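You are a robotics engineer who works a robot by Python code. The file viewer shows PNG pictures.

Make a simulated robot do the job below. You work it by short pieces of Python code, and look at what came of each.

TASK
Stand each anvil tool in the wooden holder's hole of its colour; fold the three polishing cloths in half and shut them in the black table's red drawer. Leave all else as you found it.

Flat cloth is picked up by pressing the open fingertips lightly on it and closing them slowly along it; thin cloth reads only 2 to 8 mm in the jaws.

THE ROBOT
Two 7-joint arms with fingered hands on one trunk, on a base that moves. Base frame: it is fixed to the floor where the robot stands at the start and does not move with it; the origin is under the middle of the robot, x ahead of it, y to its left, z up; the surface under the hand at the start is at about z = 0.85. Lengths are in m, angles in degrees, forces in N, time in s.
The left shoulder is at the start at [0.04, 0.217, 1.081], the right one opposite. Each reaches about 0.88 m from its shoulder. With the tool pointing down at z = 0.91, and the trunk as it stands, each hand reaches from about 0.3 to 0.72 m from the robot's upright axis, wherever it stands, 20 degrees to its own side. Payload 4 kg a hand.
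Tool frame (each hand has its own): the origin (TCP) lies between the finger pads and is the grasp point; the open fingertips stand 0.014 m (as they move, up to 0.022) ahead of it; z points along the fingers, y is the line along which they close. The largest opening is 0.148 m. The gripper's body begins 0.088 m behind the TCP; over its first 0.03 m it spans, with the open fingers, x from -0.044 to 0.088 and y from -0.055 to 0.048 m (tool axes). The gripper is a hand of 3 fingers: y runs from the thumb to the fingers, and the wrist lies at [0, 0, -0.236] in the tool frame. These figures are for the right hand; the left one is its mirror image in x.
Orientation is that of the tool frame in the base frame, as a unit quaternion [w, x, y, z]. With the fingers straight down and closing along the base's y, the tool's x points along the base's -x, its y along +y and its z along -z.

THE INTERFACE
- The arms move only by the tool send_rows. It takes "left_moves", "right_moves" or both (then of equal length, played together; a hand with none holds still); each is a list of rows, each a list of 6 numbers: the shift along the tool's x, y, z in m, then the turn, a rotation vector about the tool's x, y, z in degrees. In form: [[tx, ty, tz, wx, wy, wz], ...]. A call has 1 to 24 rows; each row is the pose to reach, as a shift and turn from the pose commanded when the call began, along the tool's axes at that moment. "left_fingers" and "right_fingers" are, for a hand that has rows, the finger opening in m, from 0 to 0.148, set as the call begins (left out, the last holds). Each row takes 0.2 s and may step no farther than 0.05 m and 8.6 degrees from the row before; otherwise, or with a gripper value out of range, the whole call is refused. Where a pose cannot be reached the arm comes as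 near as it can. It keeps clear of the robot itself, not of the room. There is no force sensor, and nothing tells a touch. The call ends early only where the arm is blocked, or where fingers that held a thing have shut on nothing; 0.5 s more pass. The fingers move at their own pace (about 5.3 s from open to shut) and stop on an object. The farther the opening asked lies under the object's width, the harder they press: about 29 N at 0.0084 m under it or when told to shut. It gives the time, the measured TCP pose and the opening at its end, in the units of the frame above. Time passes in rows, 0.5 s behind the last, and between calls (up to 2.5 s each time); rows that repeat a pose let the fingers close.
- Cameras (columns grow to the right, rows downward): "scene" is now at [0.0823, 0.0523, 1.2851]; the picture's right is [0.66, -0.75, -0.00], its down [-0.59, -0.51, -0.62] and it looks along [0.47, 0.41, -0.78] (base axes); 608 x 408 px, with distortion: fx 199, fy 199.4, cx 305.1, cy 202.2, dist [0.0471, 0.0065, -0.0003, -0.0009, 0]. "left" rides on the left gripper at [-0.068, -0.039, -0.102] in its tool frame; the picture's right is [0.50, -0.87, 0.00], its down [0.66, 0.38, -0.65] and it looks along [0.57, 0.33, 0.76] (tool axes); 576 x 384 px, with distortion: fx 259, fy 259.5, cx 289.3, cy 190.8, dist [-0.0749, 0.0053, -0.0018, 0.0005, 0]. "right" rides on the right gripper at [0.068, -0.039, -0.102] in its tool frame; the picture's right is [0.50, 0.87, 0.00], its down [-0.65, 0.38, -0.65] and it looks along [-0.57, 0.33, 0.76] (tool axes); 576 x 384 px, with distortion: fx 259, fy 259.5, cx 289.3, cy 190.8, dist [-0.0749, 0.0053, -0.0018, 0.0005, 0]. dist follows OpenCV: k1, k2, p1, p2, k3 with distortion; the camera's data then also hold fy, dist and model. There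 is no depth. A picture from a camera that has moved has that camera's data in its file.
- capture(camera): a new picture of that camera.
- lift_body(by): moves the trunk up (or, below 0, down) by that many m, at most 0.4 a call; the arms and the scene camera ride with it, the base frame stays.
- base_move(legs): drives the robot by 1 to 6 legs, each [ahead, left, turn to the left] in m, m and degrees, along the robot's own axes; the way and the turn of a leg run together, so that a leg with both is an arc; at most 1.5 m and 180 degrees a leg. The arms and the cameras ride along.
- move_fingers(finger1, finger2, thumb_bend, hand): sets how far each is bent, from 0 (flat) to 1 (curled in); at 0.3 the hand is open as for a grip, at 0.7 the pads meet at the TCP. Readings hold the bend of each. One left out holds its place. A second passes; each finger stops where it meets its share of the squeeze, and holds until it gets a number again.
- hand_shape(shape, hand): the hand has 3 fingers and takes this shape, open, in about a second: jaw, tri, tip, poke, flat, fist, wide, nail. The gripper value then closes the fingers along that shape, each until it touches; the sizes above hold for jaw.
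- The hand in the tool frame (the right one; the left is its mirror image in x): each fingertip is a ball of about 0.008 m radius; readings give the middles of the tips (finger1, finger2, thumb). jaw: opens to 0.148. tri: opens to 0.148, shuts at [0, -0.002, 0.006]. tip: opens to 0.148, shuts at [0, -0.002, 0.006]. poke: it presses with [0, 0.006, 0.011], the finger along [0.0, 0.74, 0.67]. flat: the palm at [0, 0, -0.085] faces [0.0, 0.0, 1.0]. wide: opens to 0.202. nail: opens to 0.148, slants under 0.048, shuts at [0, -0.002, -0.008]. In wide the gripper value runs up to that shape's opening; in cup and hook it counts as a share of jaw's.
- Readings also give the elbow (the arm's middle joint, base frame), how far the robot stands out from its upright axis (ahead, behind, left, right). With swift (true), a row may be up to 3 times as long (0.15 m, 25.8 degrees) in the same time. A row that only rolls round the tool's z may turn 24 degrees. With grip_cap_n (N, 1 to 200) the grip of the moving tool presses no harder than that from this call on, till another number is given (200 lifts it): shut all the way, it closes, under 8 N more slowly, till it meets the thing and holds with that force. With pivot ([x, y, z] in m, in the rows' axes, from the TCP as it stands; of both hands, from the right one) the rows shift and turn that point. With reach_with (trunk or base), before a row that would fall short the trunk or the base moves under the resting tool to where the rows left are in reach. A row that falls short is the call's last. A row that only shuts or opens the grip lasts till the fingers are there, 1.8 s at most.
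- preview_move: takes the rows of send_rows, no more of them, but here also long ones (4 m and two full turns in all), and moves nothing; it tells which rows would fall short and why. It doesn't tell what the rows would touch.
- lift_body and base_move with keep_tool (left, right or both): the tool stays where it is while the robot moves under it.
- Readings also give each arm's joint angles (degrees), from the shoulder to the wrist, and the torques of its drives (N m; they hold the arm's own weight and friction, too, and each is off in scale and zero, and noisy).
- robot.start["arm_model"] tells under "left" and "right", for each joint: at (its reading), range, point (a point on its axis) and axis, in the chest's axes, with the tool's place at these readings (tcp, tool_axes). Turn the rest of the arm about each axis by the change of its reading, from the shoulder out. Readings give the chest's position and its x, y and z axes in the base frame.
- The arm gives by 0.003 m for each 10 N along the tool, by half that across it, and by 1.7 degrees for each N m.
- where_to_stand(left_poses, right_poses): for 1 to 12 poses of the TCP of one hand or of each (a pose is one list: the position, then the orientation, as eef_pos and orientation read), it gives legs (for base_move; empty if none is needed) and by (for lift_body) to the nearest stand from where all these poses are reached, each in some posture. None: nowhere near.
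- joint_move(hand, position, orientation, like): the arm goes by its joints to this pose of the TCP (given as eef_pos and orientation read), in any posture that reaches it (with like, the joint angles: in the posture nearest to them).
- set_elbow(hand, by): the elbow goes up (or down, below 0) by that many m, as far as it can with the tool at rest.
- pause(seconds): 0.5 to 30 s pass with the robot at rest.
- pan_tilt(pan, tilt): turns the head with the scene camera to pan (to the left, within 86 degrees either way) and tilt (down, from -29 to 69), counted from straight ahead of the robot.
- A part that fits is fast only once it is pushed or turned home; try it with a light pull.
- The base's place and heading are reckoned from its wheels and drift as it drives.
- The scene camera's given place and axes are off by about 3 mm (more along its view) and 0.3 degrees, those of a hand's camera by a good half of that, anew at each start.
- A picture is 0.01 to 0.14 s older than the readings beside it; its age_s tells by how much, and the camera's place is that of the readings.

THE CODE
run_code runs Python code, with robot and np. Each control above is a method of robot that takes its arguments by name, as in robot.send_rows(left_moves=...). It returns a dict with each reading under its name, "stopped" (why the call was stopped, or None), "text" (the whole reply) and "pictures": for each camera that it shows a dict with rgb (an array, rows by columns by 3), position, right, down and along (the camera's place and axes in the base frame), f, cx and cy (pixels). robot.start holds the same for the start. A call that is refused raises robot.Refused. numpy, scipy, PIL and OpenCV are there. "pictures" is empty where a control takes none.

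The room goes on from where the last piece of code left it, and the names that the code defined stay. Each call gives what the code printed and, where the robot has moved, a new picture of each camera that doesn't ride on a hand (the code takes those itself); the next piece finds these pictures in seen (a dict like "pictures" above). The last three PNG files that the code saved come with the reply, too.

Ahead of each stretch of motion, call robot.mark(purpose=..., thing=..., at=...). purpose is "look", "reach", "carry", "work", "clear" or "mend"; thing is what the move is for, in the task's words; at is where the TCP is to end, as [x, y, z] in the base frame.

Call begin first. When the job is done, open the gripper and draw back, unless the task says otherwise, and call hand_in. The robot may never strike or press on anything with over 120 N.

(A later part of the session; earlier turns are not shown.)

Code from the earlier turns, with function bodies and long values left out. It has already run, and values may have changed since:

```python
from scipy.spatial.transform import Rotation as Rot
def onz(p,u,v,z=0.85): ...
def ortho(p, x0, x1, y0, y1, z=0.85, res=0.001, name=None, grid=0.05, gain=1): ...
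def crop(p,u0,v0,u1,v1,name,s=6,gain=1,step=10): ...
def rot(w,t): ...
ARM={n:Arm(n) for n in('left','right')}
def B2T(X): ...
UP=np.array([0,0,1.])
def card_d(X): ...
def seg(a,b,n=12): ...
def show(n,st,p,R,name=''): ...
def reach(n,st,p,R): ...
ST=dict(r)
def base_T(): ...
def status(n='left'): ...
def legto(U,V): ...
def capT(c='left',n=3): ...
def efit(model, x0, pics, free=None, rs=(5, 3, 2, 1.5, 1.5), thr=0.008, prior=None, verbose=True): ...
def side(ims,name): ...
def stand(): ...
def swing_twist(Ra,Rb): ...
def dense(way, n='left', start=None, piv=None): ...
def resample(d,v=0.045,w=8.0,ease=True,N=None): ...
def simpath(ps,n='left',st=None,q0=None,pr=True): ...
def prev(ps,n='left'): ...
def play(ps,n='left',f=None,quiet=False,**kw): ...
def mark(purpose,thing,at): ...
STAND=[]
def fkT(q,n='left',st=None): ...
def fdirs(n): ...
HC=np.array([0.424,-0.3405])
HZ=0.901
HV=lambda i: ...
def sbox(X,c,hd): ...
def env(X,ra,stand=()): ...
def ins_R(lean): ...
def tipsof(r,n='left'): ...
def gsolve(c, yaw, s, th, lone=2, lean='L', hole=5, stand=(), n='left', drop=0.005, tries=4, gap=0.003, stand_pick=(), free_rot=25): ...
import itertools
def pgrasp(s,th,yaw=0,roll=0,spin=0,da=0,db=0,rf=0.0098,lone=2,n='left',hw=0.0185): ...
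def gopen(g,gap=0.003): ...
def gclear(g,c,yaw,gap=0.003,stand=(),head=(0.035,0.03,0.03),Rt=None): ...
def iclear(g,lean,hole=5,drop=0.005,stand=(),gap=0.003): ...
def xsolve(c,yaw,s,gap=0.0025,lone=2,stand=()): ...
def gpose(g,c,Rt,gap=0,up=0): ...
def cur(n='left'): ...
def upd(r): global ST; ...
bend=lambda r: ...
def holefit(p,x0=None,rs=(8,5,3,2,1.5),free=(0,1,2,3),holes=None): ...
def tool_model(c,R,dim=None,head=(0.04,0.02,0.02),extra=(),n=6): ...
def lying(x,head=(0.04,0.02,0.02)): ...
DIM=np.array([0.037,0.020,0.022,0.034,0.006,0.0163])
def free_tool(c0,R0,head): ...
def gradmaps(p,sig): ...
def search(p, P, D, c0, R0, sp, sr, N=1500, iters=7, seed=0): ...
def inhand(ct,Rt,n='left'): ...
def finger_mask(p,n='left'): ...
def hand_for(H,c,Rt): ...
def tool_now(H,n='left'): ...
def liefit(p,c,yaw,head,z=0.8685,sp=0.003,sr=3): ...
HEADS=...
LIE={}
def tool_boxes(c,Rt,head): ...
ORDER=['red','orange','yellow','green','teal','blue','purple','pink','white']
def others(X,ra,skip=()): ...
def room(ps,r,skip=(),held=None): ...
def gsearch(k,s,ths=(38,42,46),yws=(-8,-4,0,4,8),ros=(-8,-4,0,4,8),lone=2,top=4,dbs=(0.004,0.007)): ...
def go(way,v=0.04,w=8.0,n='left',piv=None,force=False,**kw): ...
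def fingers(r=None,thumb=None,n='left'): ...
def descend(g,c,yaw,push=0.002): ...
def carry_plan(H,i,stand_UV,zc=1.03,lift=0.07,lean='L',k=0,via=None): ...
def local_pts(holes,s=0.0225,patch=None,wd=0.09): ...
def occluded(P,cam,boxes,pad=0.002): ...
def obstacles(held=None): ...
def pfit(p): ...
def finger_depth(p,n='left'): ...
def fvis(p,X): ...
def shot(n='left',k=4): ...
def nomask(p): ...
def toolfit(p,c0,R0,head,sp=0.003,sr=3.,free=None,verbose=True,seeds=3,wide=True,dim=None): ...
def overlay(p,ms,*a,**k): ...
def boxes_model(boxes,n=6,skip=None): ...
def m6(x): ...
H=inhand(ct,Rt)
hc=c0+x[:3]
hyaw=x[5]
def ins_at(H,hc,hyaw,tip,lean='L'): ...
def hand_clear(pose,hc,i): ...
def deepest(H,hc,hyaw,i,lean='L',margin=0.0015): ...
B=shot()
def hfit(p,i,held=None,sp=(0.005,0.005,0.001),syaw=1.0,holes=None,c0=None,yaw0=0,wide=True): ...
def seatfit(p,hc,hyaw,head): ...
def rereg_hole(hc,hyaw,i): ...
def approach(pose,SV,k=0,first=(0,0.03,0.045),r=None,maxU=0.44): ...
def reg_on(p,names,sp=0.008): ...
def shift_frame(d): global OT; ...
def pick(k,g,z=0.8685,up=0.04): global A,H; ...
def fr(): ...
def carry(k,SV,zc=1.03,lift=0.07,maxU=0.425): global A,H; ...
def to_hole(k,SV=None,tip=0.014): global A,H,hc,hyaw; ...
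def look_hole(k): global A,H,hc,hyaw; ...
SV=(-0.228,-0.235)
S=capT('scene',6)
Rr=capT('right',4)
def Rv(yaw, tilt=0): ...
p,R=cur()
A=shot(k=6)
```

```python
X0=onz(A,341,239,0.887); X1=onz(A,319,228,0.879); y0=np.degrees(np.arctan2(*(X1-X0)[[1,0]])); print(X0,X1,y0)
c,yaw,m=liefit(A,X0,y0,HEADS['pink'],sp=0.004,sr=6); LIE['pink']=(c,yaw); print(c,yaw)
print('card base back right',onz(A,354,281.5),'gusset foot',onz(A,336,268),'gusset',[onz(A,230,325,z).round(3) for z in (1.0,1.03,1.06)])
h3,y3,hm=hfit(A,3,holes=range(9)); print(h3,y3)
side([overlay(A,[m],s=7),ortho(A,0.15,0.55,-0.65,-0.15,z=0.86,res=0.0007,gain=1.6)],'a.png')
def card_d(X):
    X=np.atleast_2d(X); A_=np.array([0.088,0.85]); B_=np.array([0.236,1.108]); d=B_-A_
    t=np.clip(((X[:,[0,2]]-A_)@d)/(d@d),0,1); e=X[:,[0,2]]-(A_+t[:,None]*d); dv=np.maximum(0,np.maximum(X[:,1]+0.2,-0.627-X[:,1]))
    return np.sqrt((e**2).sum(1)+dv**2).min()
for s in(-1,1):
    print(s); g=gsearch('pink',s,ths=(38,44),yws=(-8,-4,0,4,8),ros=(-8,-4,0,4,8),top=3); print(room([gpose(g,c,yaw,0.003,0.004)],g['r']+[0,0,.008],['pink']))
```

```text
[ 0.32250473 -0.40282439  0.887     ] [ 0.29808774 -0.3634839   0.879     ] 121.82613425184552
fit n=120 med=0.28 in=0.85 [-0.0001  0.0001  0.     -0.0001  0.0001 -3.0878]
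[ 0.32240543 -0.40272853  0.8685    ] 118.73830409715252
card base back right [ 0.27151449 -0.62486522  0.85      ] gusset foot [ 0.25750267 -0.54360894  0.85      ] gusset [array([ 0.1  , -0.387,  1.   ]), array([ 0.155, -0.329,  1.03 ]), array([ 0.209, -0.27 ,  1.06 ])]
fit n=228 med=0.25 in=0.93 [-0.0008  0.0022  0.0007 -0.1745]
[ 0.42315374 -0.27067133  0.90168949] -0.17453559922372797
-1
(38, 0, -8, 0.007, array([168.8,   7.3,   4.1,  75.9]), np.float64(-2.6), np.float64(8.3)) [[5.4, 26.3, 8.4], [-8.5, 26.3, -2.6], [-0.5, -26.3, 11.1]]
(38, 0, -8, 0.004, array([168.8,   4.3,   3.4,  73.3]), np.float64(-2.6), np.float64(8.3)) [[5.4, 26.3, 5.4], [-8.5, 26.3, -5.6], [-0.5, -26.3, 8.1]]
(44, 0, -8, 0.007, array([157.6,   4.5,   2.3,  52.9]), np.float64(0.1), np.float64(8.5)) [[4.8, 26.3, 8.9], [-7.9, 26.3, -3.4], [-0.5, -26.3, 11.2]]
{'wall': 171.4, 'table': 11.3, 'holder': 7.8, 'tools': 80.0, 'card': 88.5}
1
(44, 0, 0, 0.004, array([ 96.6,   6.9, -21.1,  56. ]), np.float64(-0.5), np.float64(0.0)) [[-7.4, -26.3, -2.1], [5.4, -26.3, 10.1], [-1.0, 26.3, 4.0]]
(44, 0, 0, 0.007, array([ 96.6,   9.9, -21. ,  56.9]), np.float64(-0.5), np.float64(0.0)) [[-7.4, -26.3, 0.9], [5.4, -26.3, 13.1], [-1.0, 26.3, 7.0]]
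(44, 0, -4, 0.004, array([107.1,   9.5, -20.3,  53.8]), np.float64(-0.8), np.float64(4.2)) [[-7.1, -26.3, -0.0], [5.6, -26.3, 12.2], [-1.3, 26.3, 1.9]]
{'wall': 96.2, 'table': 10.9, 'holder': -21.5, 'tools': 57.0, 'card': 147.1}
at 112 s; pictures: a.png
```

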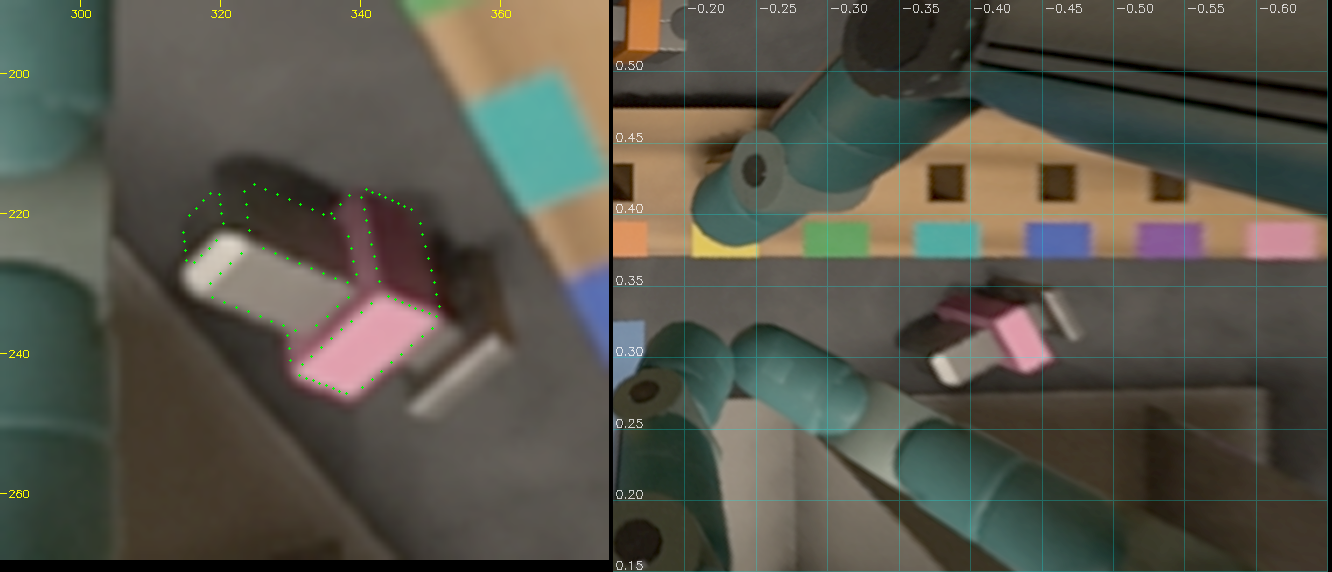

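```python
res=[]
for th,yw,ro,db in itertools.product((38,41,44),(-6,-3,0),(-8,-6,-4,-2),(0.003,0.005,0.007)):
    g=pgrasp(-1,th,yw,ro,0,da=0.0005,db=db,rf=0.0098); r=g['r']+[0,0,0.0065]
    if np.abs(g['T'][:,0]).max()>0.0088: continue
    rm=room([gpose(g,c,yaw,0.003,0.004),gpose(g,c,yaw,0)],r,['pink']); ic=iclear(g,'L',7)[2]
    res.append((min(rm['holder'],4)+min(rm['table'],4)-g['mis']*300-db*200+min(ic,1)*0.3,th,yw,ro,db,rm,round(ic,1),round(g['mis']*1000,1),g))
res.sort(key=lambda x:-x[0])
for b in res[:5]: print(b[1:-1],(b[-1]['T']*1000).round(1).tolist())
g=res[0][-1]; hov=gpose(g,c,yaw,0.003,0.06); ps=resample(dense([(hov[0]+[0,0.03,0.05],hov[1]),hov,gpose(g,c,yaw)])); print(prev(ps),room(ps[:-1],g['r']+[0,0,.007],['pink'])); simpath(ps); show('left',stand(),*gpose(g,c,yaw))
```

```text
(38, 0, -6, 0.003, {'wall': 163.8, 'table': 4.8, 'holder': 3.2, 'tools': 73.0, 'card': 93.3}, np.float64(-4.0), np.float64(6.2)) [[6.8, 26.3, 5.2], [-6.5, 26.3, -5.3], [0.9, -26.3, 6.1]]
(41, 0, -8, 0.005, {'wall': 164.0, 'table': 4.1, 'holder': 3.8, 'tools': 63.3, 'card': 96.1}, np.float64(-2.5), np.float64(8.3)) [[6.4, 26.3, 6.5], [-6.4, 26.3, -4.7], [1.0, -26.3, 9.1]]
(38, 0, -6, 0.005, {'wall': 163.8, 'table': 6.8, 'holder': 3.5, 'tools': 74.7, 'card': 92.3}, np.float64(-4.0), np.float64(6.2)) [[6.8, 26.3, 7.2], [-6.5, 26.3, -3.3], [0.9, -26.3, 8.1]]
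(38, 0, -8, 0.005, {'wall': 169.7, 'table': 5.5, 'holder': 4.6, 'tools': 74.9, 'card': 88.7}, np.float64(-3.8), np.float64(8.2)) [[6.7, 26.3, 6.2], [-6.7, 26.3, -4.3], [1.0, -26.3, 9.1]]
(38, 0, -6, 0.007, {'wall': 163.8, 'table': 8.8, 'holder': 3.8, 'tools': 76.4, 'card': 91.3}, np.float64(-4.0), np.float64(6.2)) [[6.8, 26.3, 9.2], [-6.5, 26.3, -1.3], [0.9, -26.3, 10.1]]
left hand would fall short: row 10, 11 (row 10: joint 1 at its end (1 is at the shoulder); short by 0.004 m and 0.0 degrees; another posture of the arm reaches the last pose; with reach_with the robot looks for a place from which the rows are in reach) {'wall': 111.7, 'table': 26.5, 'holder': 10.7, 'tools': 74.7, 'card': 57.6}
cost 62 mg 2 cl 0.047 end [  64.   72.  -95.   83. -119.  118.   81.] psi -70
 (np.float64(-0.227462099562686), np.float64(-0.23346297333159177), np.float64(-81.0841598000142), np.float64(1.2592))
   psi  -75 [  55   72  -82   83  140 -124  -15] mg 23 cl 0.037 [ 0.34 -0.3   1.18]
   psi  -75 [  55   72  -82   83 -126  124   79] mg 38 cl 0.037 [ 0.34 -0.3   1.18]
   psi  -59 [  81   70 -119   83  142 -108  -26] mg 22 cl 0.061 [ 0.34 -0.33  1.22]
   psi  -59 [  81   70 -119   83 -107  108   85] mg 28 cl 0.061 [ 0.34 -0.33  1.22]
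at 112 s; pictures: scene
```

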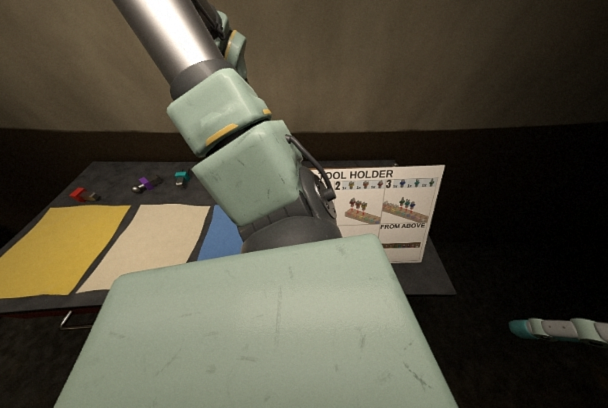

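```python
g=pgrasp(-1,40,0,-6,0,da=0.0005,db=0.004,rf=0.0098)
mark('mend','pink anvil tool',gpose(g,c,yaw)[0])
upd(robot.base_move(legs=[legto(-0.225,-0.40)])); status()
A=shot(); h3,y3,hm=hfit(A,5,holes=range(9)); rereg_hole(h3,y3,5); A=shot(); c,yaw,m=liefit(A,c,yaw,HEADS['pink'],sp=0.003,sr=3); LIE['pink']=(c,yaw); print(c,yaw); overlay(A,[m],'a.png',box=(0,0,576,384))
hov=gpose(g,c,yaw,0.003,0.05); ps=resample(dense([(hov[0]+[0,0.02,0.04],hov[1]),hov,gpose(g,c,yaw)])); print(prev(ps),room(ps[:-1],g['r']+[0,0,.007],['pink'])); simpath(ps); show('left',stand(),*gpose(g,c,yaw))
```

```text
t 114.2 base [ -0.231  -0.399 -81.384] chest z 1.2593
left tcp [ 0.3918 -0.273   1.0781] q [29.3, 146.9, -97.6, 110.2, -52.2, 47.2, 3.9] elbow [ 0.192 -0.229  1.511] wrist [ 0.392 -0.273  1.314] forearm-card 0.258 w 0.0209 [0.69, 0.69, 0.57] [[-0.0084, 0.0058, 0.0058], [0.0088, 0.0049, 0.006], [-0.001, -0.0301, 0.0048]]
fit n=195 med=0.33 in=0.90 [-0.0016  0.0037  0.0001 -0.0843]
fit n=45 med=0.21 in=0.84 [ 0.0006  0.0004 -0.      0.0019  0.0011 -5.2486]
[ 0.32298506 -0.40231594  0.8685    ] 113.48973031380193
every row is in reach {'wall': 108.6, 'table': 25.2, 'holder': 9.1, 'tools': 82.9, 'card': 62.9}
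cost 45 mg 2 cl 0.038 end [  15.   93.  -62.  107. -115.   97.   89.] psi -50
 (np.float64(-0.22356163669402473), np.float64(-0.40822501625829205), np.float64(-81.29989385744938), np.float64(1.2593))
   psi  -75 [ -48   74   19  107  130 -130  -15] mg 17 cl 0.035 [ 0.34 -0.31  1.18]
   psi  -75 [ -48   74   19  107 -144  130   71] mg 17 cl 0.035 [ 0.34 -0.31  1.18]
   psi  -45 [-19  96 -33 107 124 -92 -34] mg 36 cl 0.053 [ 0.36 -0.39  1.27]
   psi  -45 [ -19   96  -33  107 -110   92   91] mg 36 cl 0.053 [ 0.36 -0.39  1.27]
   psi  -29 [-44 105 -19 107 126 -75 -43] mg 22 cl 0.053 [ 0.36 -0.44  1.31]
   psi  -29 [-44 105 -19 107 -96  75  95] mg 22 cl 0.053 [ 0.36 -0.44  1.31]
   psi  -14 [-54 115 -20 107 130 -60 -53] mg 12 cl 0.053 [ 0.34 -0.49  1.33]
   psi  -14 [-54 115 -20 107 -82  60  94] mg 12 cl 0.053 [ 0.34 -0.49  1.33]
at 114 s; pictures: scene, a.png
```

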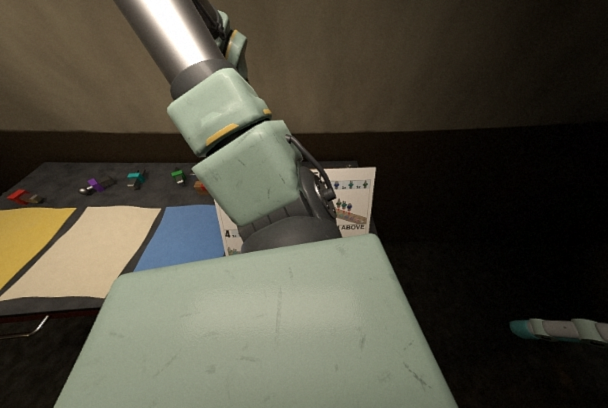

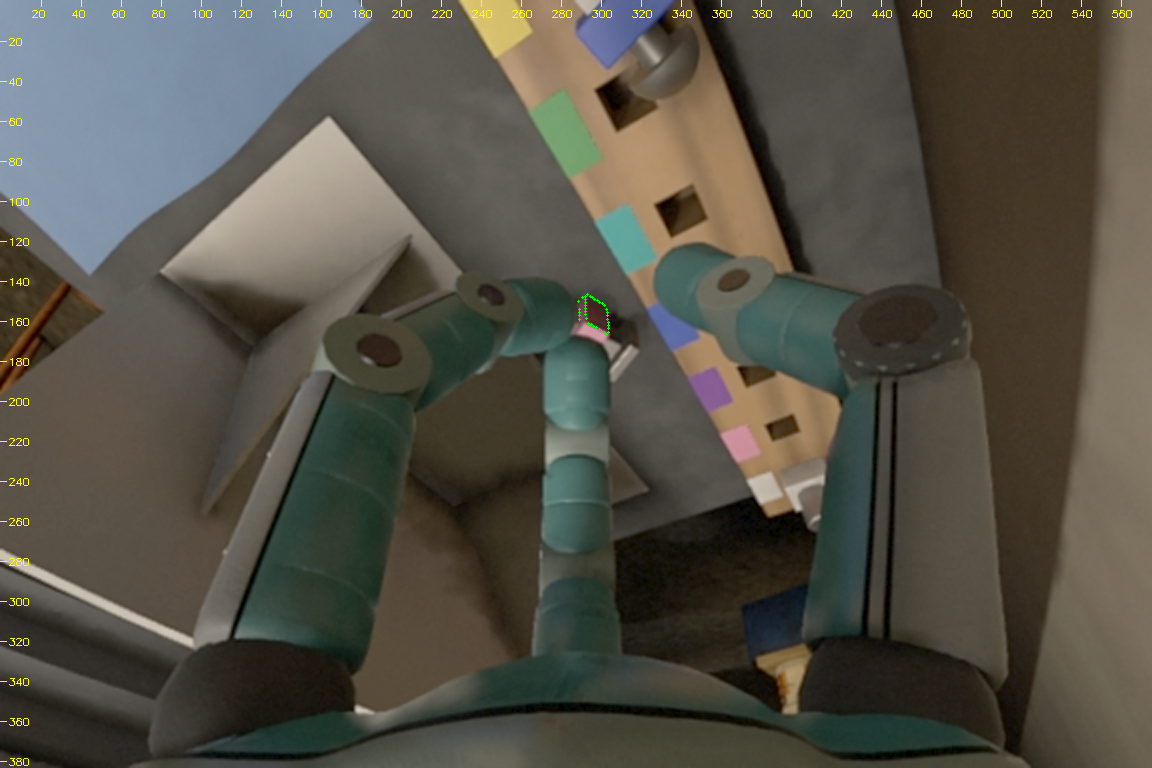

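```python
LIE['pink']=(np.array([0.3226,-0.4025,0.8685]),118.7); c,yaw=LIE['pink']
hov=gpose(g,c,yaw,0.003,0.05)
if go([(hov[0]+[0.005,0.02,0.04],hov[1]),hov],grip_cap_n=200):
    fingers(g['r']-0.0003,g['r'][2]+0.0065)
    A=shot(); c,yaw,m=liefit(A,c,yaw,HEADS['pink'],sp=0.002,sr=3); LIE['pink']=(c,yaw); inhand(c,rot(UP,np.radians(yaw))); print(yaw,room([gpose(g,c,yaw,0.0025,0.009),gpose(g,c,yaw,-0.001)],fr(),['pink'])); overlay(A,[m],'a.png',box=(0,0,576,384))
```

```text
err mm [-0.8  2.4 -0.1] deg 0.14
t 116.6 base [ -0.23   -0.403 -81.2  ] chest z 1.2593
left tcp [ 0.3012 -0.4145  0.9248] q [-51.4, 131.0, -36.1, 111.6, -50.5, 45.6, 79.4] elbow [ 0.307 -0.555  1.382] wrist [ 0.358 -0.556  1.104] forearm-card 0.119 w 0.0209 [0.69, 0.69, 0.57] [[-0.0084, 0.0058, 0.0058], [0.0088, 0.0049, 0.006], [-0.001, -0.0301, 0.0048]]
fingers 0.0461 [[-0.0084, 0.0058, 0.0058], [0.0096, 0.0058, 0.006], [-0.0007, -0.0562, 0.0062]]
fit n=61 med=0.24 in=0.69 [ 0.0018 -0.002   0.     -0.0001 -0.0006  0.906 ]
tool [ 0.3244 -0.4045  0.8685] axis [-0.494  0.869  0.   ] b [0. 0. 1.] tips in tool [[12.3, 29.7, 56.4], [-1.4, 28.7, 44.8], [5.8, -32.5, 57.6]]
119.60596542776818 {'wall': 154.9, 'table': 4.7, 'holder': -0.6, 'tools': 63.9, 'card': 99.0}
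at 118 s; pictures: scene, a.png
```

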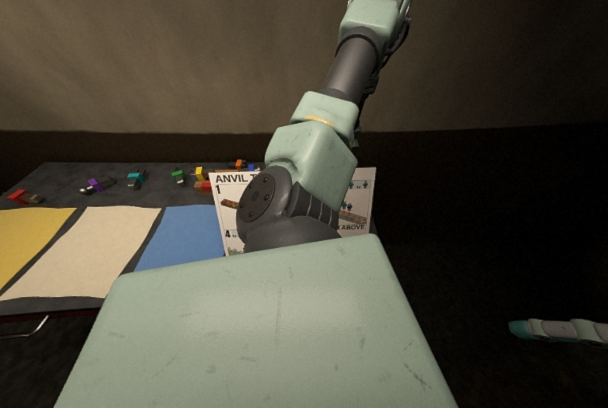

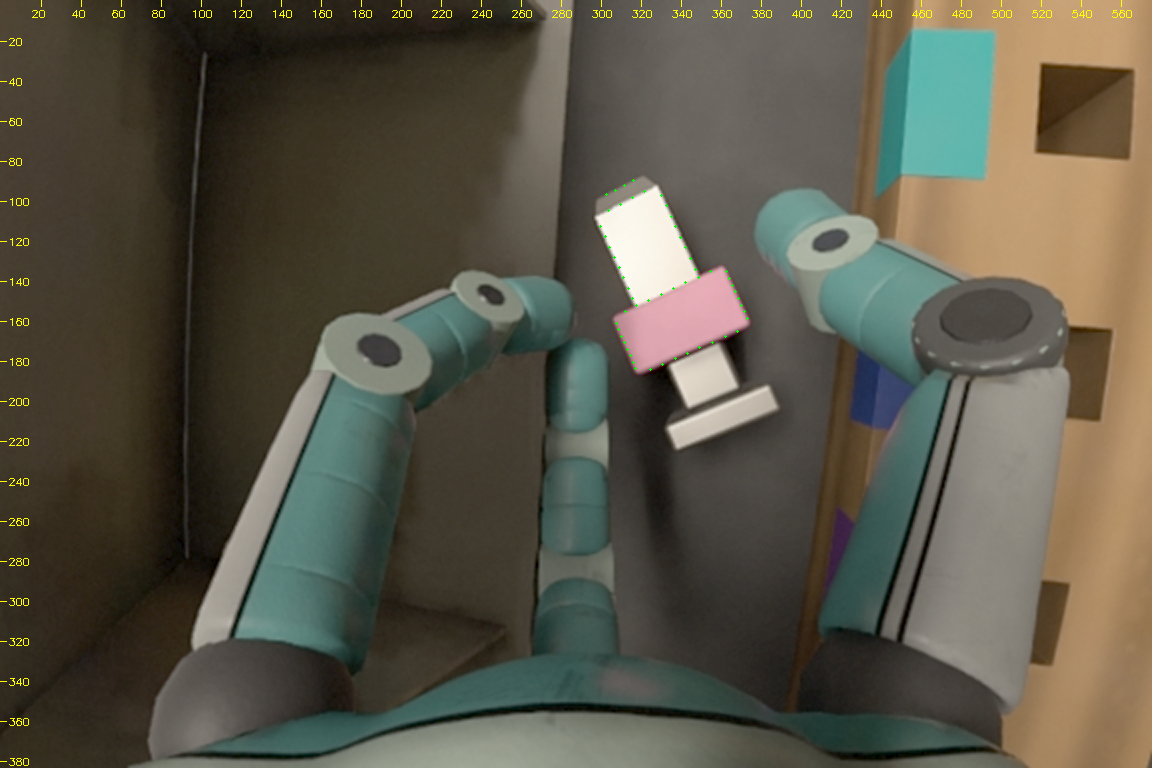

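```python
xd=efit(lambda x:lying(x,HEADS['pink']),[c[0],c[1],yaw,0.85,*DIM],[nomask(A)],free=[0,1,2,4,5,6,7,8,9],rs=(2.5,2,1.5))
c=np.array([xd[0],xd[1],0.8685]); yaw=xd[2]
g=pgrasp(-1,40,0,-6,0,da=0.0008,db=0.005,rf=0.0102)
if descend(g,c,yaw,push=0.0):
    fingers(thumb=0.025)
    A=shot(); ct,Rt,m=toolfit(A,c,rot(UP,np.radians(yaw)),HEADS['pink'],sp=0.002,sr=2); H=inhand(ct,Rt); overlay(A,[m],'a.png',box=(150,0,480,260)); status()
```

```text
fit n=47 med=0.08 in=0.89 [  0.3245  -0.4051 119.3857   0.85     0.0375   0.0209   0.0227   0.0339  -0.0037   0.0696]
err mm [-0.7 -0.1 -0.4] deg 0.22
t 119.2 base [ -0.23   -0.403 -81.2  ] chest z 1.2591
left tcp [ 0.3061 -0.418   0.8755] q [-59.2, 123.8, -25.6, 105.1, -58.4, 48.4, 85.6] elbow [ 0.328 -0.54   1.335] wrist [ 0.365 -0.559  1.055] forearm-card 0.121 w 0.0461 [0.69, 0.68, 0.45] [[-0.0084, 0.0058, 0.0058], [0.0096, 0.0058, 0.006], [-0.0007, -0.0562, 0.0062]]
fingers 0.0331 [[-0.0097, 0.0082, 0.007], [0.0101, 0.0101, 0.0061], [-0.0004, -0.038, 0.0092]]
fit n=62 med=0.31 in=0.81 [-0.0066 -0.0026  0.0004  0.7684  0.2808  0.0486]
tool [ 0.3179 -0.4078  0.8689] axis [-0.491  0.871 -0.005] b [0.009 0.011 1.   ] tips in tool [[7.9, 21.6, 7.4], [-7.8, 22.1, -4.9], [2.0, -25.2, 5.3]]
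t 120.3 base [ -0.23   -0.403 -81.2  ] chest z 1.2591
left tcp [ 0.307  -0.418   0.8768] q [-59.1, 124.1, -25.8, 105.2, -58.4, 48.4, 85.8] elbow [ 0.327 -0.541  1.336] wrist [ 0.364 -0.56   1.056] forearm-card 0.120 w 0.0331 [0.68, 0.67, 0.56] [[-0.0097, 0.0082, 0.007], [0.0101, 0.0101, 0.0061], [-0.0004, -0.038, 0.0092]]
at 120 s; pictures: scene, a.png
```

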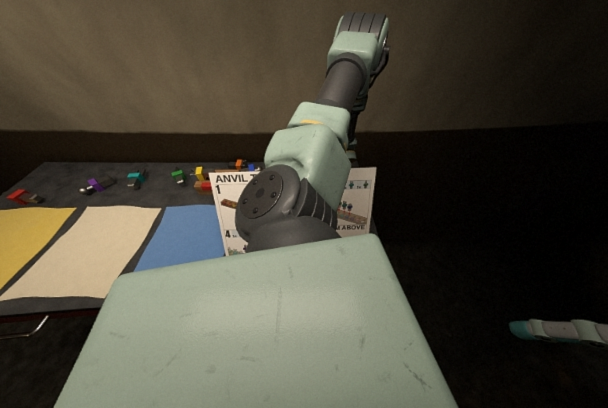

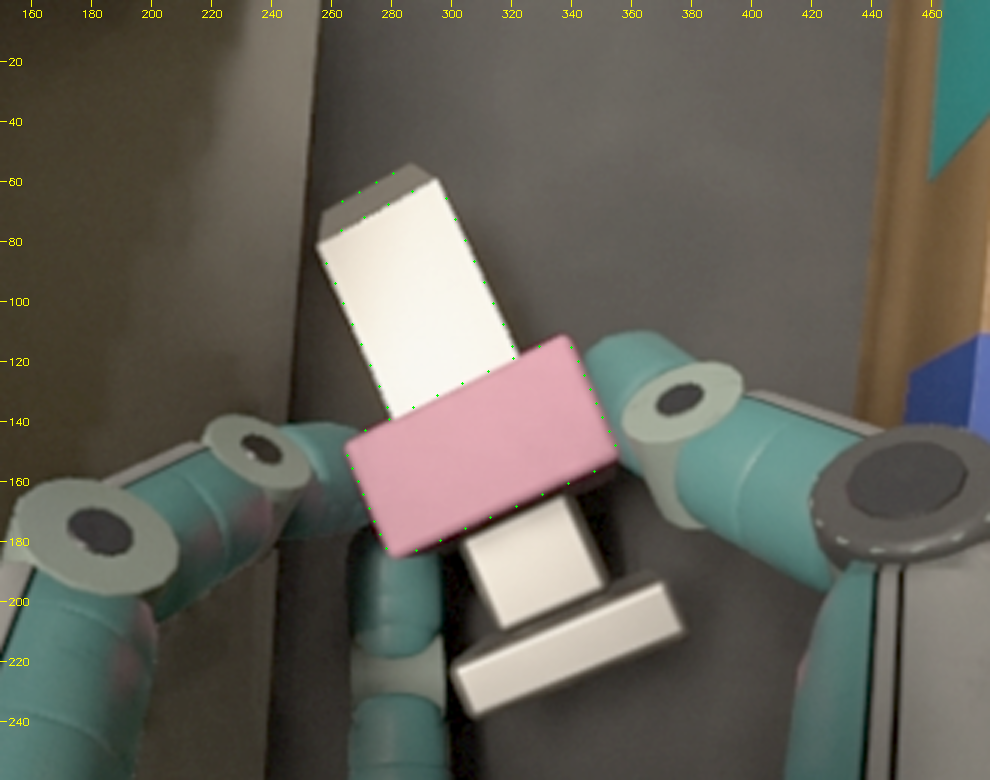

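```python
del LIE['pink']; k='pink'; i=7; p,R=cur(); c0,R0=tool_now(H)
way=[(p+[0,0,0.02],R),(p+[0.005,0.005,0.075],R),hand_for(H,[0.385,-0.43,1.0],R0),hand_for(H,[HC[0],HV(i)+0.02,0.995],ins_R('L')),hand_for(H,[HC[0],HV(i)+0.002,HZ+0.05+0.014],ins_R('L'))]
ps=resample(dense(way[:1]),v=0.012,ease=False)+resample(dense(way[1:],start=way[0],piv=H[0]),v=0.035,w=7); pv=prev(ps); print(len(ps),pv,room(ps[4:],fr(),held=H)); simpath(ps)
mark('carry','pink anvil tool',hand_for(H,[HC[0],HV(i),HZ+0.01],ins_R('L'))[0])
if pv.startswith('every'):
    play(ps); A=shot(); ct,Rt,m=toolfit(A,*tool_now(H),HEADS[k],sp=0.0015,sr=2.5); H=inhand(ct,Rt); look_hole('pink')
```

```text
22 every row is in reach {'wall': 88.2, 'table': 61.0, 'holder': 10.0, 'tools': 28.9, 'card': 93.4}
cost 29 mg 13 cl 0.062 end [  85.  129. -117.  111.  -53.   21.   22.] psi -65
err mm [-2.5 -0.3  0.1] deg 0.41
t 125.3 base [ -0.23   -0.403 -81.2  ] chest z 1.2591
left tcp [ 0.4081 -0.5342  0.9692] q [79.2, 128.8, -116.3, 112.4, -40.0, 16.7, 13.2] elbow [ 0.26  -0.16   1.286] wrist [ 0.384 -0.356  1.122] forearm-card 0.127 w 0.0331 [0.67, 0.66, 0.57] [[-0.008, 0.0109, 0.0058], [0.0105, 0.0128, 0.0073], [-0.0004, -0.0358, 0.0083]]
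fit n=56 med=0.19 in=0.88 [-0.0016  0.001   0.0004 -1.5069 -1.1938  0.102 ]
tool [ 0.4209 -0.5401  0.9658] axis [-0.002  0.022 -1.   ] b [-0.032  0.999  0.022] tips in tool [[6.4, 22.6, 6.4], [-7.0, 23.3, -6.6], [1.9, -24.5, 4.0]]
fit n=55 med=0.12 in=0.89 [ 0.      0.      0.     -0.1038  0.0052 -0.0098]
tool [ 0.4209 -0.5401  0.9658] axis [-0.002  0.022 -1.   ] b [-0.034  0.999  0.022] tips in tool [[6.4, 22.6, 6.4], [-6.9, 23.3, -6.6], [1.9, -24.5, 3.9]]
fit n=60 med=0.23 in=0.87 [ 0.0006 -0.0009 -0.0001  0.3612]
hole [ 0.4246 -0.5442  0.9009] 0.36 tip [ 0.4208 -0.539   0.9158]
at 125 s; pictures: scene, a.png
```

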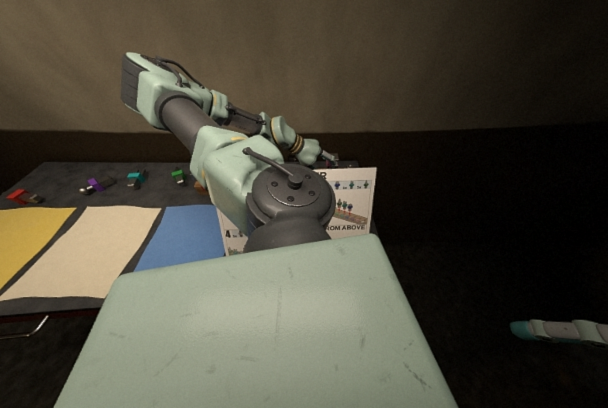

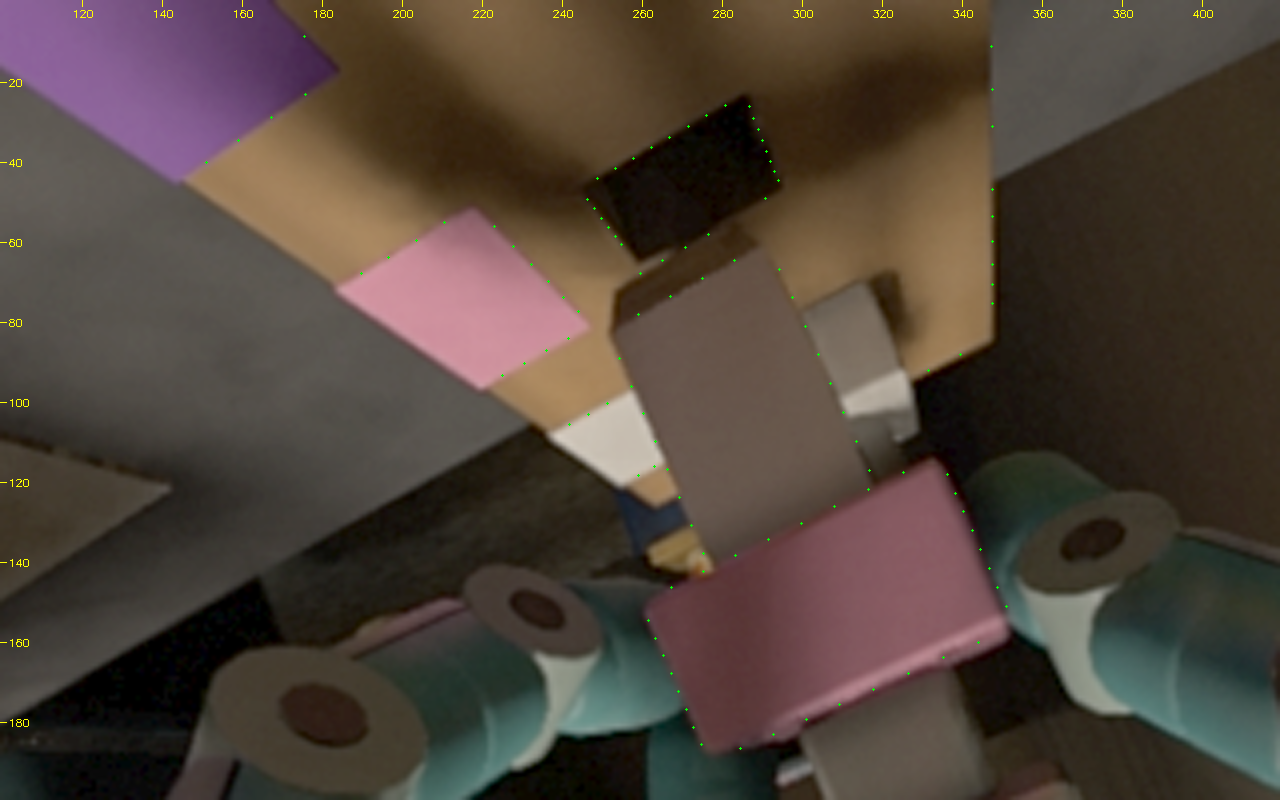

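```python
def insert(k):
    global B
    i=ORDER.index(k); t=deepest(H,hc,hyaw,i); tips=[0.008,0.005,0.001,-0.004,-0.010]+list(np.linspace(-0.010,t,4)[1:])
    ps=[ins_at(H,hc,hyaw,q) for q in tips]; pv=prev(ps); print('to',round(t,3),pv)
    if not pv.startswith('every'): return False
    r=play(ps); B=shot(); c0,R0=tool_now(H)
    P,D,vis=tool_model(c0,R0,None,HEADS[k],n=8); ok=vis(B['position'])&fvis(B,P)&(P[:,2]>hc[2]+0.001); Pl,Dl=(P[ok]-c0)@R0,D[ok]@R0
    def m(x): R=R0@Rot.from_rotvec(np.radians(x[3:6])).as_matrix(); return c0+x[:3]+Pl@R.T,Dl@R.T,(lambda c:np.ones(len(Pl),bool))
    x=efit(m,np.zeros(6),[nomask(B)],rs=(4,3,2,1.5),prior=lambda z:np.r_[z[:3]/0.002,z[3:]/1.5]*0.5); d=c0+x[:3]-hc; print('collar from hole mm',(d*1000).round(1)); overlay(B,[m(x)],'a.png',box=(100,0,420,200))
    return not r['stopped'] and np.linalg.norm(x[:3])<0.0025 and np.abs(d[:2]).max()<0.0035 and d[2]<0.024
def release(k):
    global B
    i=ORDER.index(k); mark('clear',k+' anvil tool',cur()[0]+[0,0.04,0.04])
    fingers(thumb=0.055)
    p,R=cur(); way=[(p+R[:,1]*0.004+[0,0,0.001],R),(p+R[:,1]*0.004+[0,0.012,0.012],R),(p+R[:,1]*0.004+[0,0.04,0.04],R)]
    play(way); STAND.append(i); B=shot()
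    h2,y2,hm=hfit(B,i,c0=hc,yaw0=hyaw,wide=False); m=seatfit(B,h2,y2,HEADS[k]); overlay(B,[m,hm],'b.png',box=(130,0,430,190)); rereg_hole(h2,y2,i)
ok=insert('pink'); print(ok)
if ok: release('pink')
```

```text
to -0.028 every row is in reach
err mm [-0.5 -0.1 -0.3] deg 0.28
t 127.5 base [ -0.23   -0.403 -81.2  ] chest z 1.259
left tcp [ 0.4123 -0.5375  0.9261] q [91.3, 127.7, -126.8, 106.3, -40.6, 19.4, 5.8] elbow [ 0.263 -0.163  1.237] wrist [ 0.393 -0.356  1.075] forearm-card 0.102 w 0.0331 [0.67, 0.66, 0.57] [[-0.008, 0.0109, 0.0058], [0.0092, 0.0124, 0.0074], [-0.0004, -0.0358, 0.0083]]
fit n=39 med=0.25 in=0.87 [-0.0004 -0.0023 -0.     -0.5283 -0.1453 -0.8574]
collar from hole mm [ 0.  -1.8 21.9]
True
fingers 0.0497 [[-0.0085, 0.004, 0.0063], [0.0107, 0.0039, 0.0058], [-0.0001, -0.0594, 0.0065]]
err mm [ 3.7  0.4 -1.2] deg 0.44
t 129.8 base [ -0.23   -0.403 -81.2  ] chest z 1.259
left tcp [ 0.4069 -0.4982  0.9663] q [86.2, 134.7, -118.7, 108.8, -43.2, 27.5, 4.5] elbow [ 0.232 -0.132  1.261] wrist [ 0.389 -0.316  1.115] forearm-card 0.110 w 0.0486 [0.69, 0.68, 0.44] [[-0.0083, 0.0066, 0.0065], [0.0096, 0.0054, 0.0065], [-0.0005, -0.0565, 0.006]]
fit n=69 med=0.29 in=0.81 [ 0.0006  0.0004  0.     -0.1194]
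fit n=56 med=0.18 in=0.88 [ 0.0012  0.      0.0001 -0.0189]
seat offset mm [1.2 0.  0.1] yaw -0.0
at 130 s; pictures: scene, a.png, b.png
```

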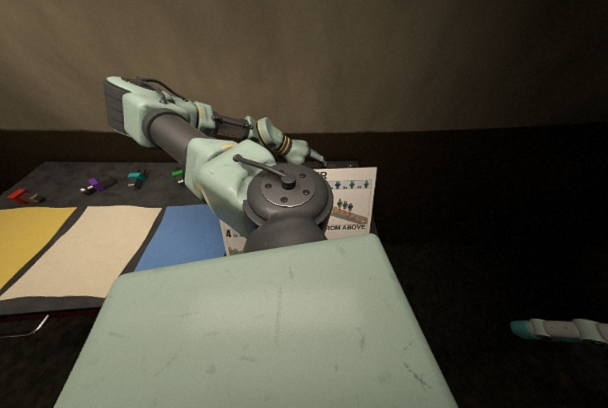

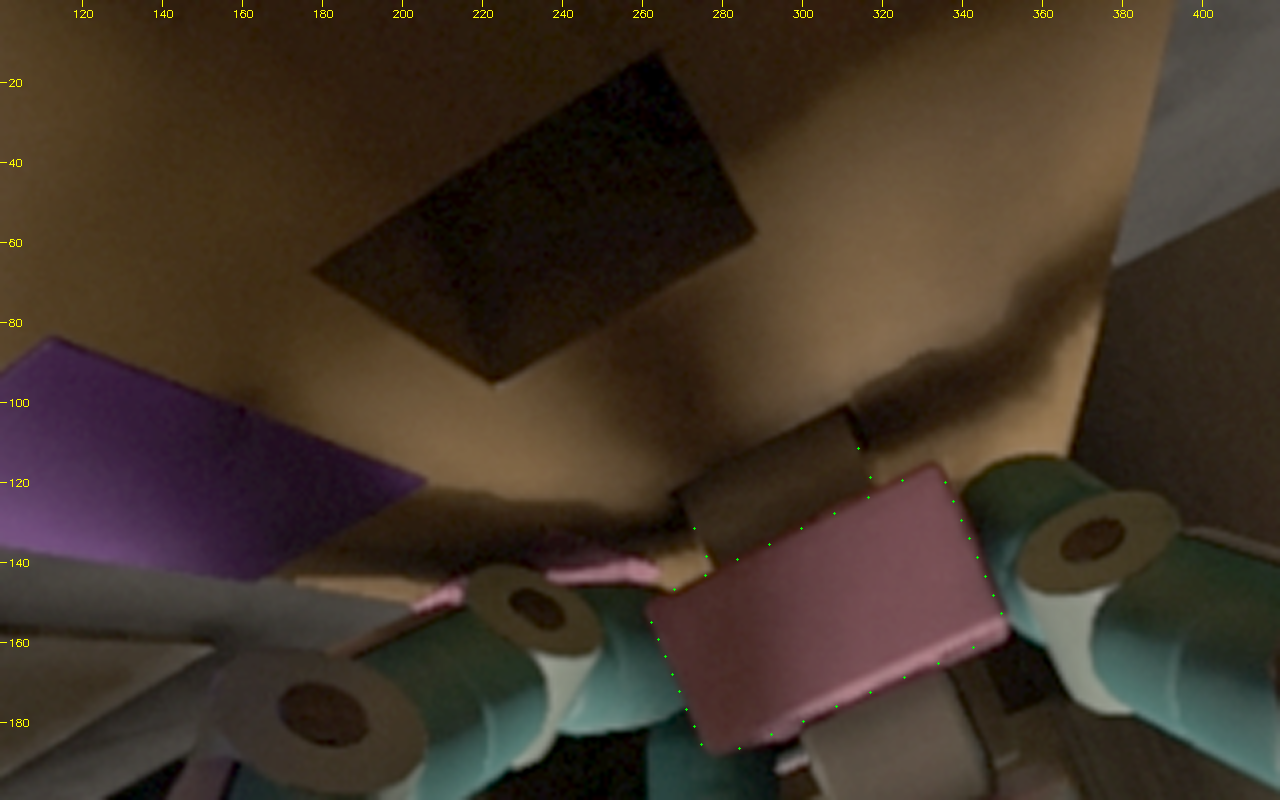

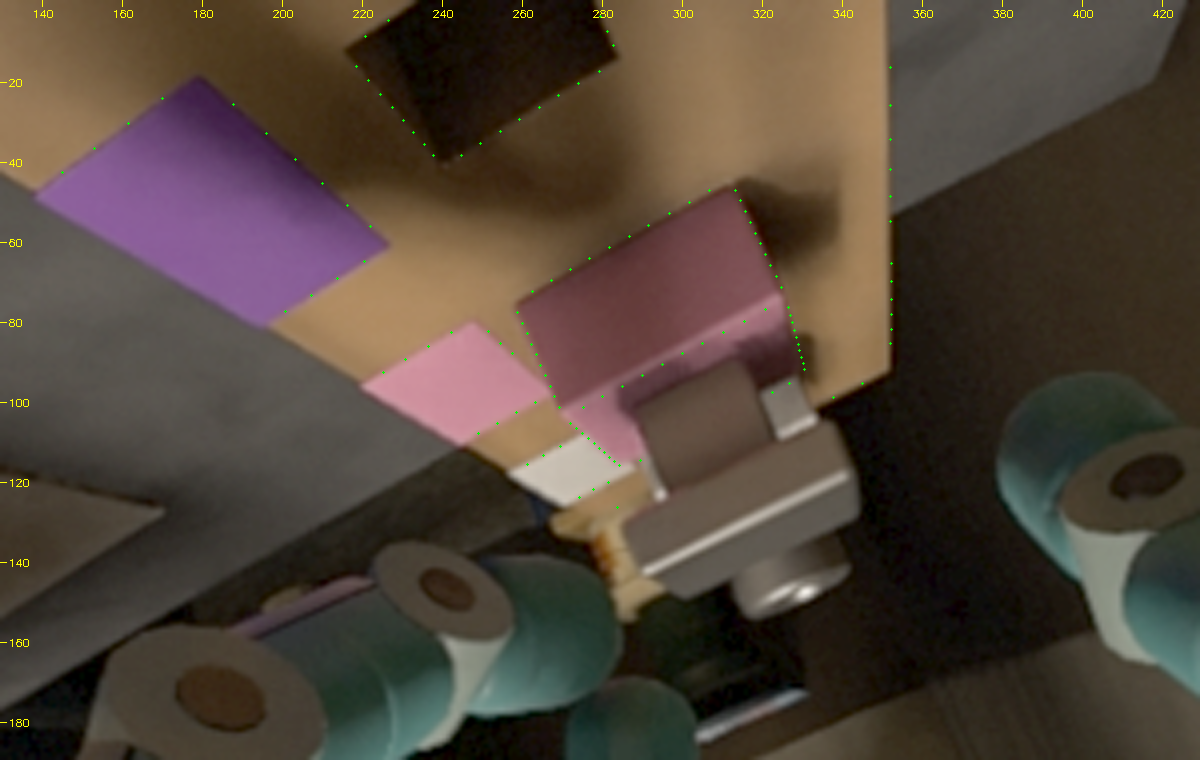

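```python
def std(th=47,db=0.0045): return pgrasp(-1,th,0,0,0,da=0.0005,db=db,rf=0.009)
def scan(k,g,Vs,U=-0.235):
    c,yaw=LIE[k]; print(room([gpose(g,c,yaw,0.003,0.004),gpose(g,c,yaw,-0.002)],g['r']+[0,0,0.008],[k]))
    for V in Vs:
        st2=(U,V,-80.5,ST['chest position'][2]); s0=stand(); dd=np.array([st2[0]-s0[0],st2[1]-s0[1],0]); start=(cur()[0]+dd,cur()[1]); print(V,'reach %.3f'%reach('left',st2,*gpose(g,c,yaw)))
        for kk in(-1,0,1):
            ps=resample(dense([(start[0]+[0,0.03,0.05],start[1]),(*gpose(g,c,yaw,0,0.12),kk),gpose(g,c,yaw)],start=start))
            if len(ps)<36: print('  ',kk,len(ps),round(np.degrees(swing_twist(start[1],gpose(g,c,yaw)[1])[1])+360*kk),end=' '); simpath(ps,st=st2)
g=std(); scan('purple',g,(0.05,0.15,0.25))
```

```text
{'wall': 118.8, 'table': 6.8, 'holder': 341.4, 'tools': 47.6, 'card': 565.5}
0.05 reach 0.585
   -1 32 -209 no path at 27 of 32 [  65.  147. -145.   79.   21.   57.  115.]
   0 25 151 no path at 14 of 25 [  59.  145. -134.   96.   21.   47. -165.]
0.15 reach 0.514
   -1 32 -209 cost 71 mg 7 cl 0.188 end [ -15.   80. -134.   86.   80.  124.   76.] psi 70
   0 25 151 no path at 15 of 25 [  58.  145. -128.  105.   28.   33. -171.]
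0.25 reach 0.455
   -1 32 -209 cost 40 mg 11 cl 0.187 end [ -27.   94. -102.  102.   86.  101.   73.] psi 45
   0 25 151 no path at 16 of 25 [  62.  145. -121.  114.   31.   16. -172.]
at 130 s; pictures: none, as the robot has not moved
```

```python
c,yaw=LIE['purple']; mark('reach','purple anvil tool',gpose(g,c,yaw)[0]); p,R=cur()
go([(p+[0,0.03,0.045],R)])
upd(robot.base_move(legs=[legto(-0.245,0.29)])); status(); shot(k=1)
def turn_to(pose,via=(),r=None,skip=(),v=0.046,w=8.3,held=None):
    res=[]
    for kk in(-1,0,1):
        ps=resample(dense(list(via)+[(*pose,kk)]),v=v,w=w)
        if len(ps)>40: continue
        o=simpath(ps,pr=False); pv=prev(ps); rm=room(ps[2:],r or fr(),skip,held); print(kk,len(ps),pv[:100],rm,None if o is None else (round(o[0]),o[1][-1]['q'].round()))
        if pv.startswith('every') and min(rm.values())>6: res.append((len(ps)+(50 if o is None else 0),ps))
    if not res: print('NO PATH'); return None
    return play(min(res,key=lambda x:x[0])[1])
if turn_to(gpose(g,c,yaw,0.003,0.075)):
    A=shot(); d,ms=reg_on(A,['purple']); overlay(A,ms,'a.png',box=(0,0,576,384))
```

```text
err mm [-0.5 -0.8 -0.4] deg 0.11
t 130.9 base [ -0.23   -0.4   -81.442] chest z 1.259
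left tcp [ 0.4065 -0.4679  1.0111] q [81.0, 140.1, -110.8, 110.0, -42.5, 35.1, 2.4] elbow [ 0.207 -0.112  1.29 ] wrist [ 0.389 -0.286  1.16 ] forearm-card 0.131 w 0.0472 [0.69, 0.68, 0.45] [[-0.0088, 0.0052, 0.0062], [0.0096, 0.0054, 0.0065], [-0.0001, -0.0562, 0.0058]]
t 134.5 base [ -0.249   0.279 -80.742] chest z 1.259
left tcp [0.3881 0.2275 1.0116] q [80.9, 140.1, -110.8, 110.2, -42.5, 34.9, 2.6] elbow [0.183 0.576 1.291] wrist [0.367 0.41  1.159] forearm-card 0.626 w 0.0472 [0.69, 0.68, 0.45] [[-0.0088, 0.0052, 0.0062], [0.0096, 0.0054, 0.0065], [-0.0001, -0.0562, 0.0058]]
-1 27 every row is in reach {'wall': 113.0, 'table': 74.6, 'holder': 270.2, 'tools': 41.1, 'card': 453.2} (36, array([  23.,  116., -131.,  112.,   86.,   70.,   79.]))
0 20 left hand would fall short: row 19, 20 (row 19: joint 2, 7 at its end (1 is at the shoulder); short  {'wall': 101.2, 'table': 80.5, 'holder': 274.1, 'tools': 47.3, 'card': 458.0} None
err mm [-0.8 -2.6 -0.3] deg 0.42
t 141.7 base [ -0.247   0.278 -80.442] chest z 1.2585
left tcp [0.4287 0.3688 0.9516] q [73.7, 146.1, -127.5, 112.3, 91.4, 5.8, 81.6] elbow [0.147 0.593 1.323] wrist [0.303 0.486 1.113] forearm-card 0.689 w 0.0472 [0.69, 0.68, 0.45] [[-0.0088, 0.0052, 0.0062], [0.0096, 0.0054, 0.0065], [-0.0001, -0.0562, 0.0058]]
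fit n=75 med=0.24 in=0.95 [ 0.0043 -0.0017  0.     -0.0005  0.0004  0.1928]
purple [ 4.3 -1.7  0. ] 0.2
at 142 s; pictures: scene, a.png
```

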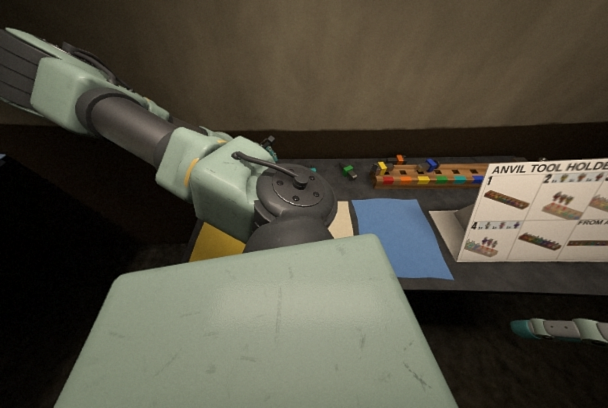

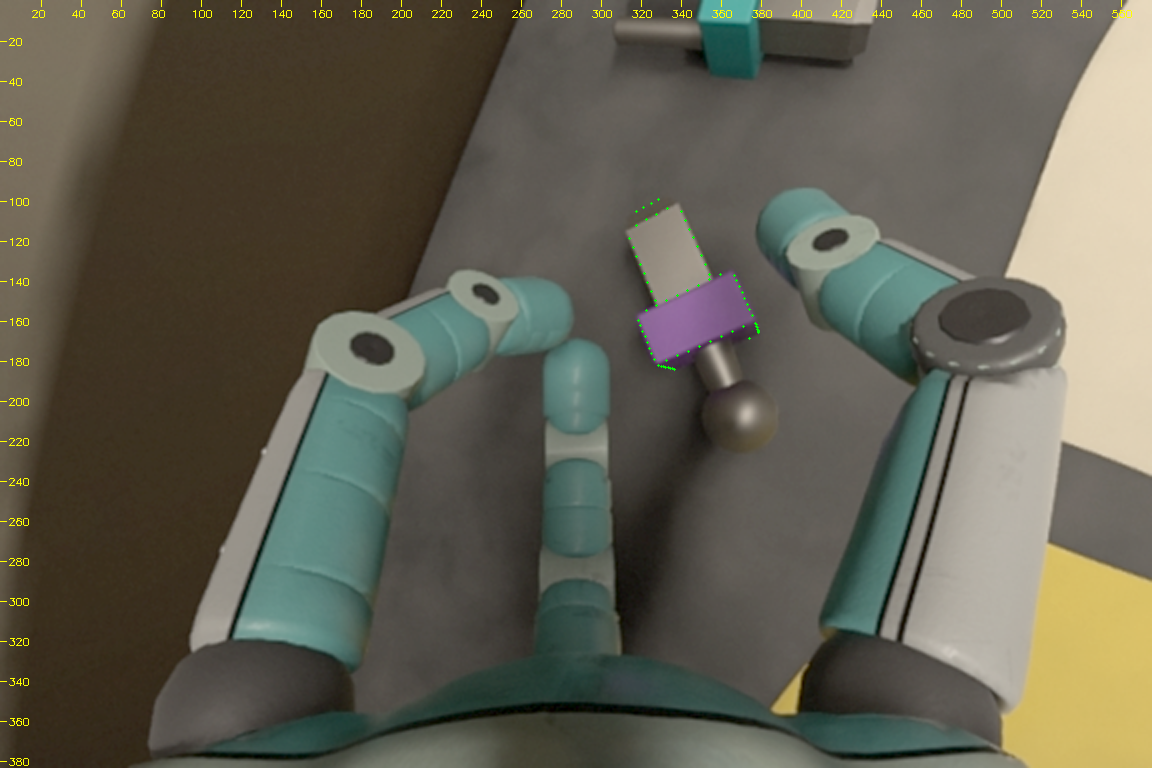

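```python
shift_frame(d)
def std(th=47,db=0.0045): return pgrasp(-1,th,0,0,0,da=0.0005,db=db,rf=0.0102)
def grip(k,g,z=0.8685,push=0.002):
    global H,A
    c,yaw=LIE[k]; A=shot(); c2,yaw2,m=liefit(A,c,yaw,HEADS[k],z=z,sp=0.002,sr=2); im0=overlay(A,[m],s=4); print('refit',((c2-c)*1000).round(1),round(yaw2-yaw,1))
    if np.linalg.norm(c2-c)>0.005 or abs(yaw2-yaw)>4: side([im0],'a.png'); print('CHECK FIT'); return False
    c,yaw=c2,yaw2; LIE[k]=(c,yaw)
    if not descend(g,c,yaw,push): return False
    fingers(thumb=0.025)
    A=shot(); ct,Rt,m=toolfit(A,c,rot(UP,np.radians(yaw)),HEADS[k],sp=0.002,sr=2); H=inhand(ct,Rt); side([im0,overlay(A,[m],s=4)],'a.png'); del LIE[k]; return True
g=std(); HEADS['purple']=(0.04,0.012,0.012); grip('purple',g); HEADS['purple']=(0.04,0.024,0.024)
```

```text
fit n=79 med=0.24 in=0.92 [0.     0.     0.     0.0006 0.0006 0.1417]
refit [0. 0. 0.] 0.1
err mm [-0.8 -0.9  0.7] deg 0.52
t 143.6 base [ -0.252   0.28  -80.442] chest z 1.2586
left tcp [0.4248 0.3664 0.8776] q [78.0, 135.2, -143.8, 105.1, 93.8, 23.9, 71.1] elbow [0.195 0.566 1.287] wrist [0.297 0.484 1.037] forearm-card 0.690 w 0.0475 [0.69, 0.68, 0.45] [[-0.0088, 0.0063, 0.0057], [0.0096, 0.0054, 0.0065], [-0.0001, -0.0562, 0.0058]]
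fingers 0.0335 [[-0.0076, 0.0103, 0.0078], [0.0106, 0.0106, 0.0068], [0.0009, -0.0376, 0.008]]
fit n=82 med=0.22 in=0.89 [ 0.0039  0.0026 -0.0013 -0.007  -0.3546  0.6699]
tool [0.4192 0.3533 0.8672] axis [ 0.74  -0.672  0.006] b [-0.004  0.004  1.   ] tips in tool [[6.3, 23.0, 10.9], [-6.9, 23.4, -1.8], [0.0, -24.8, 4.5]]
at 145 s; pictures: scene, a.png
```

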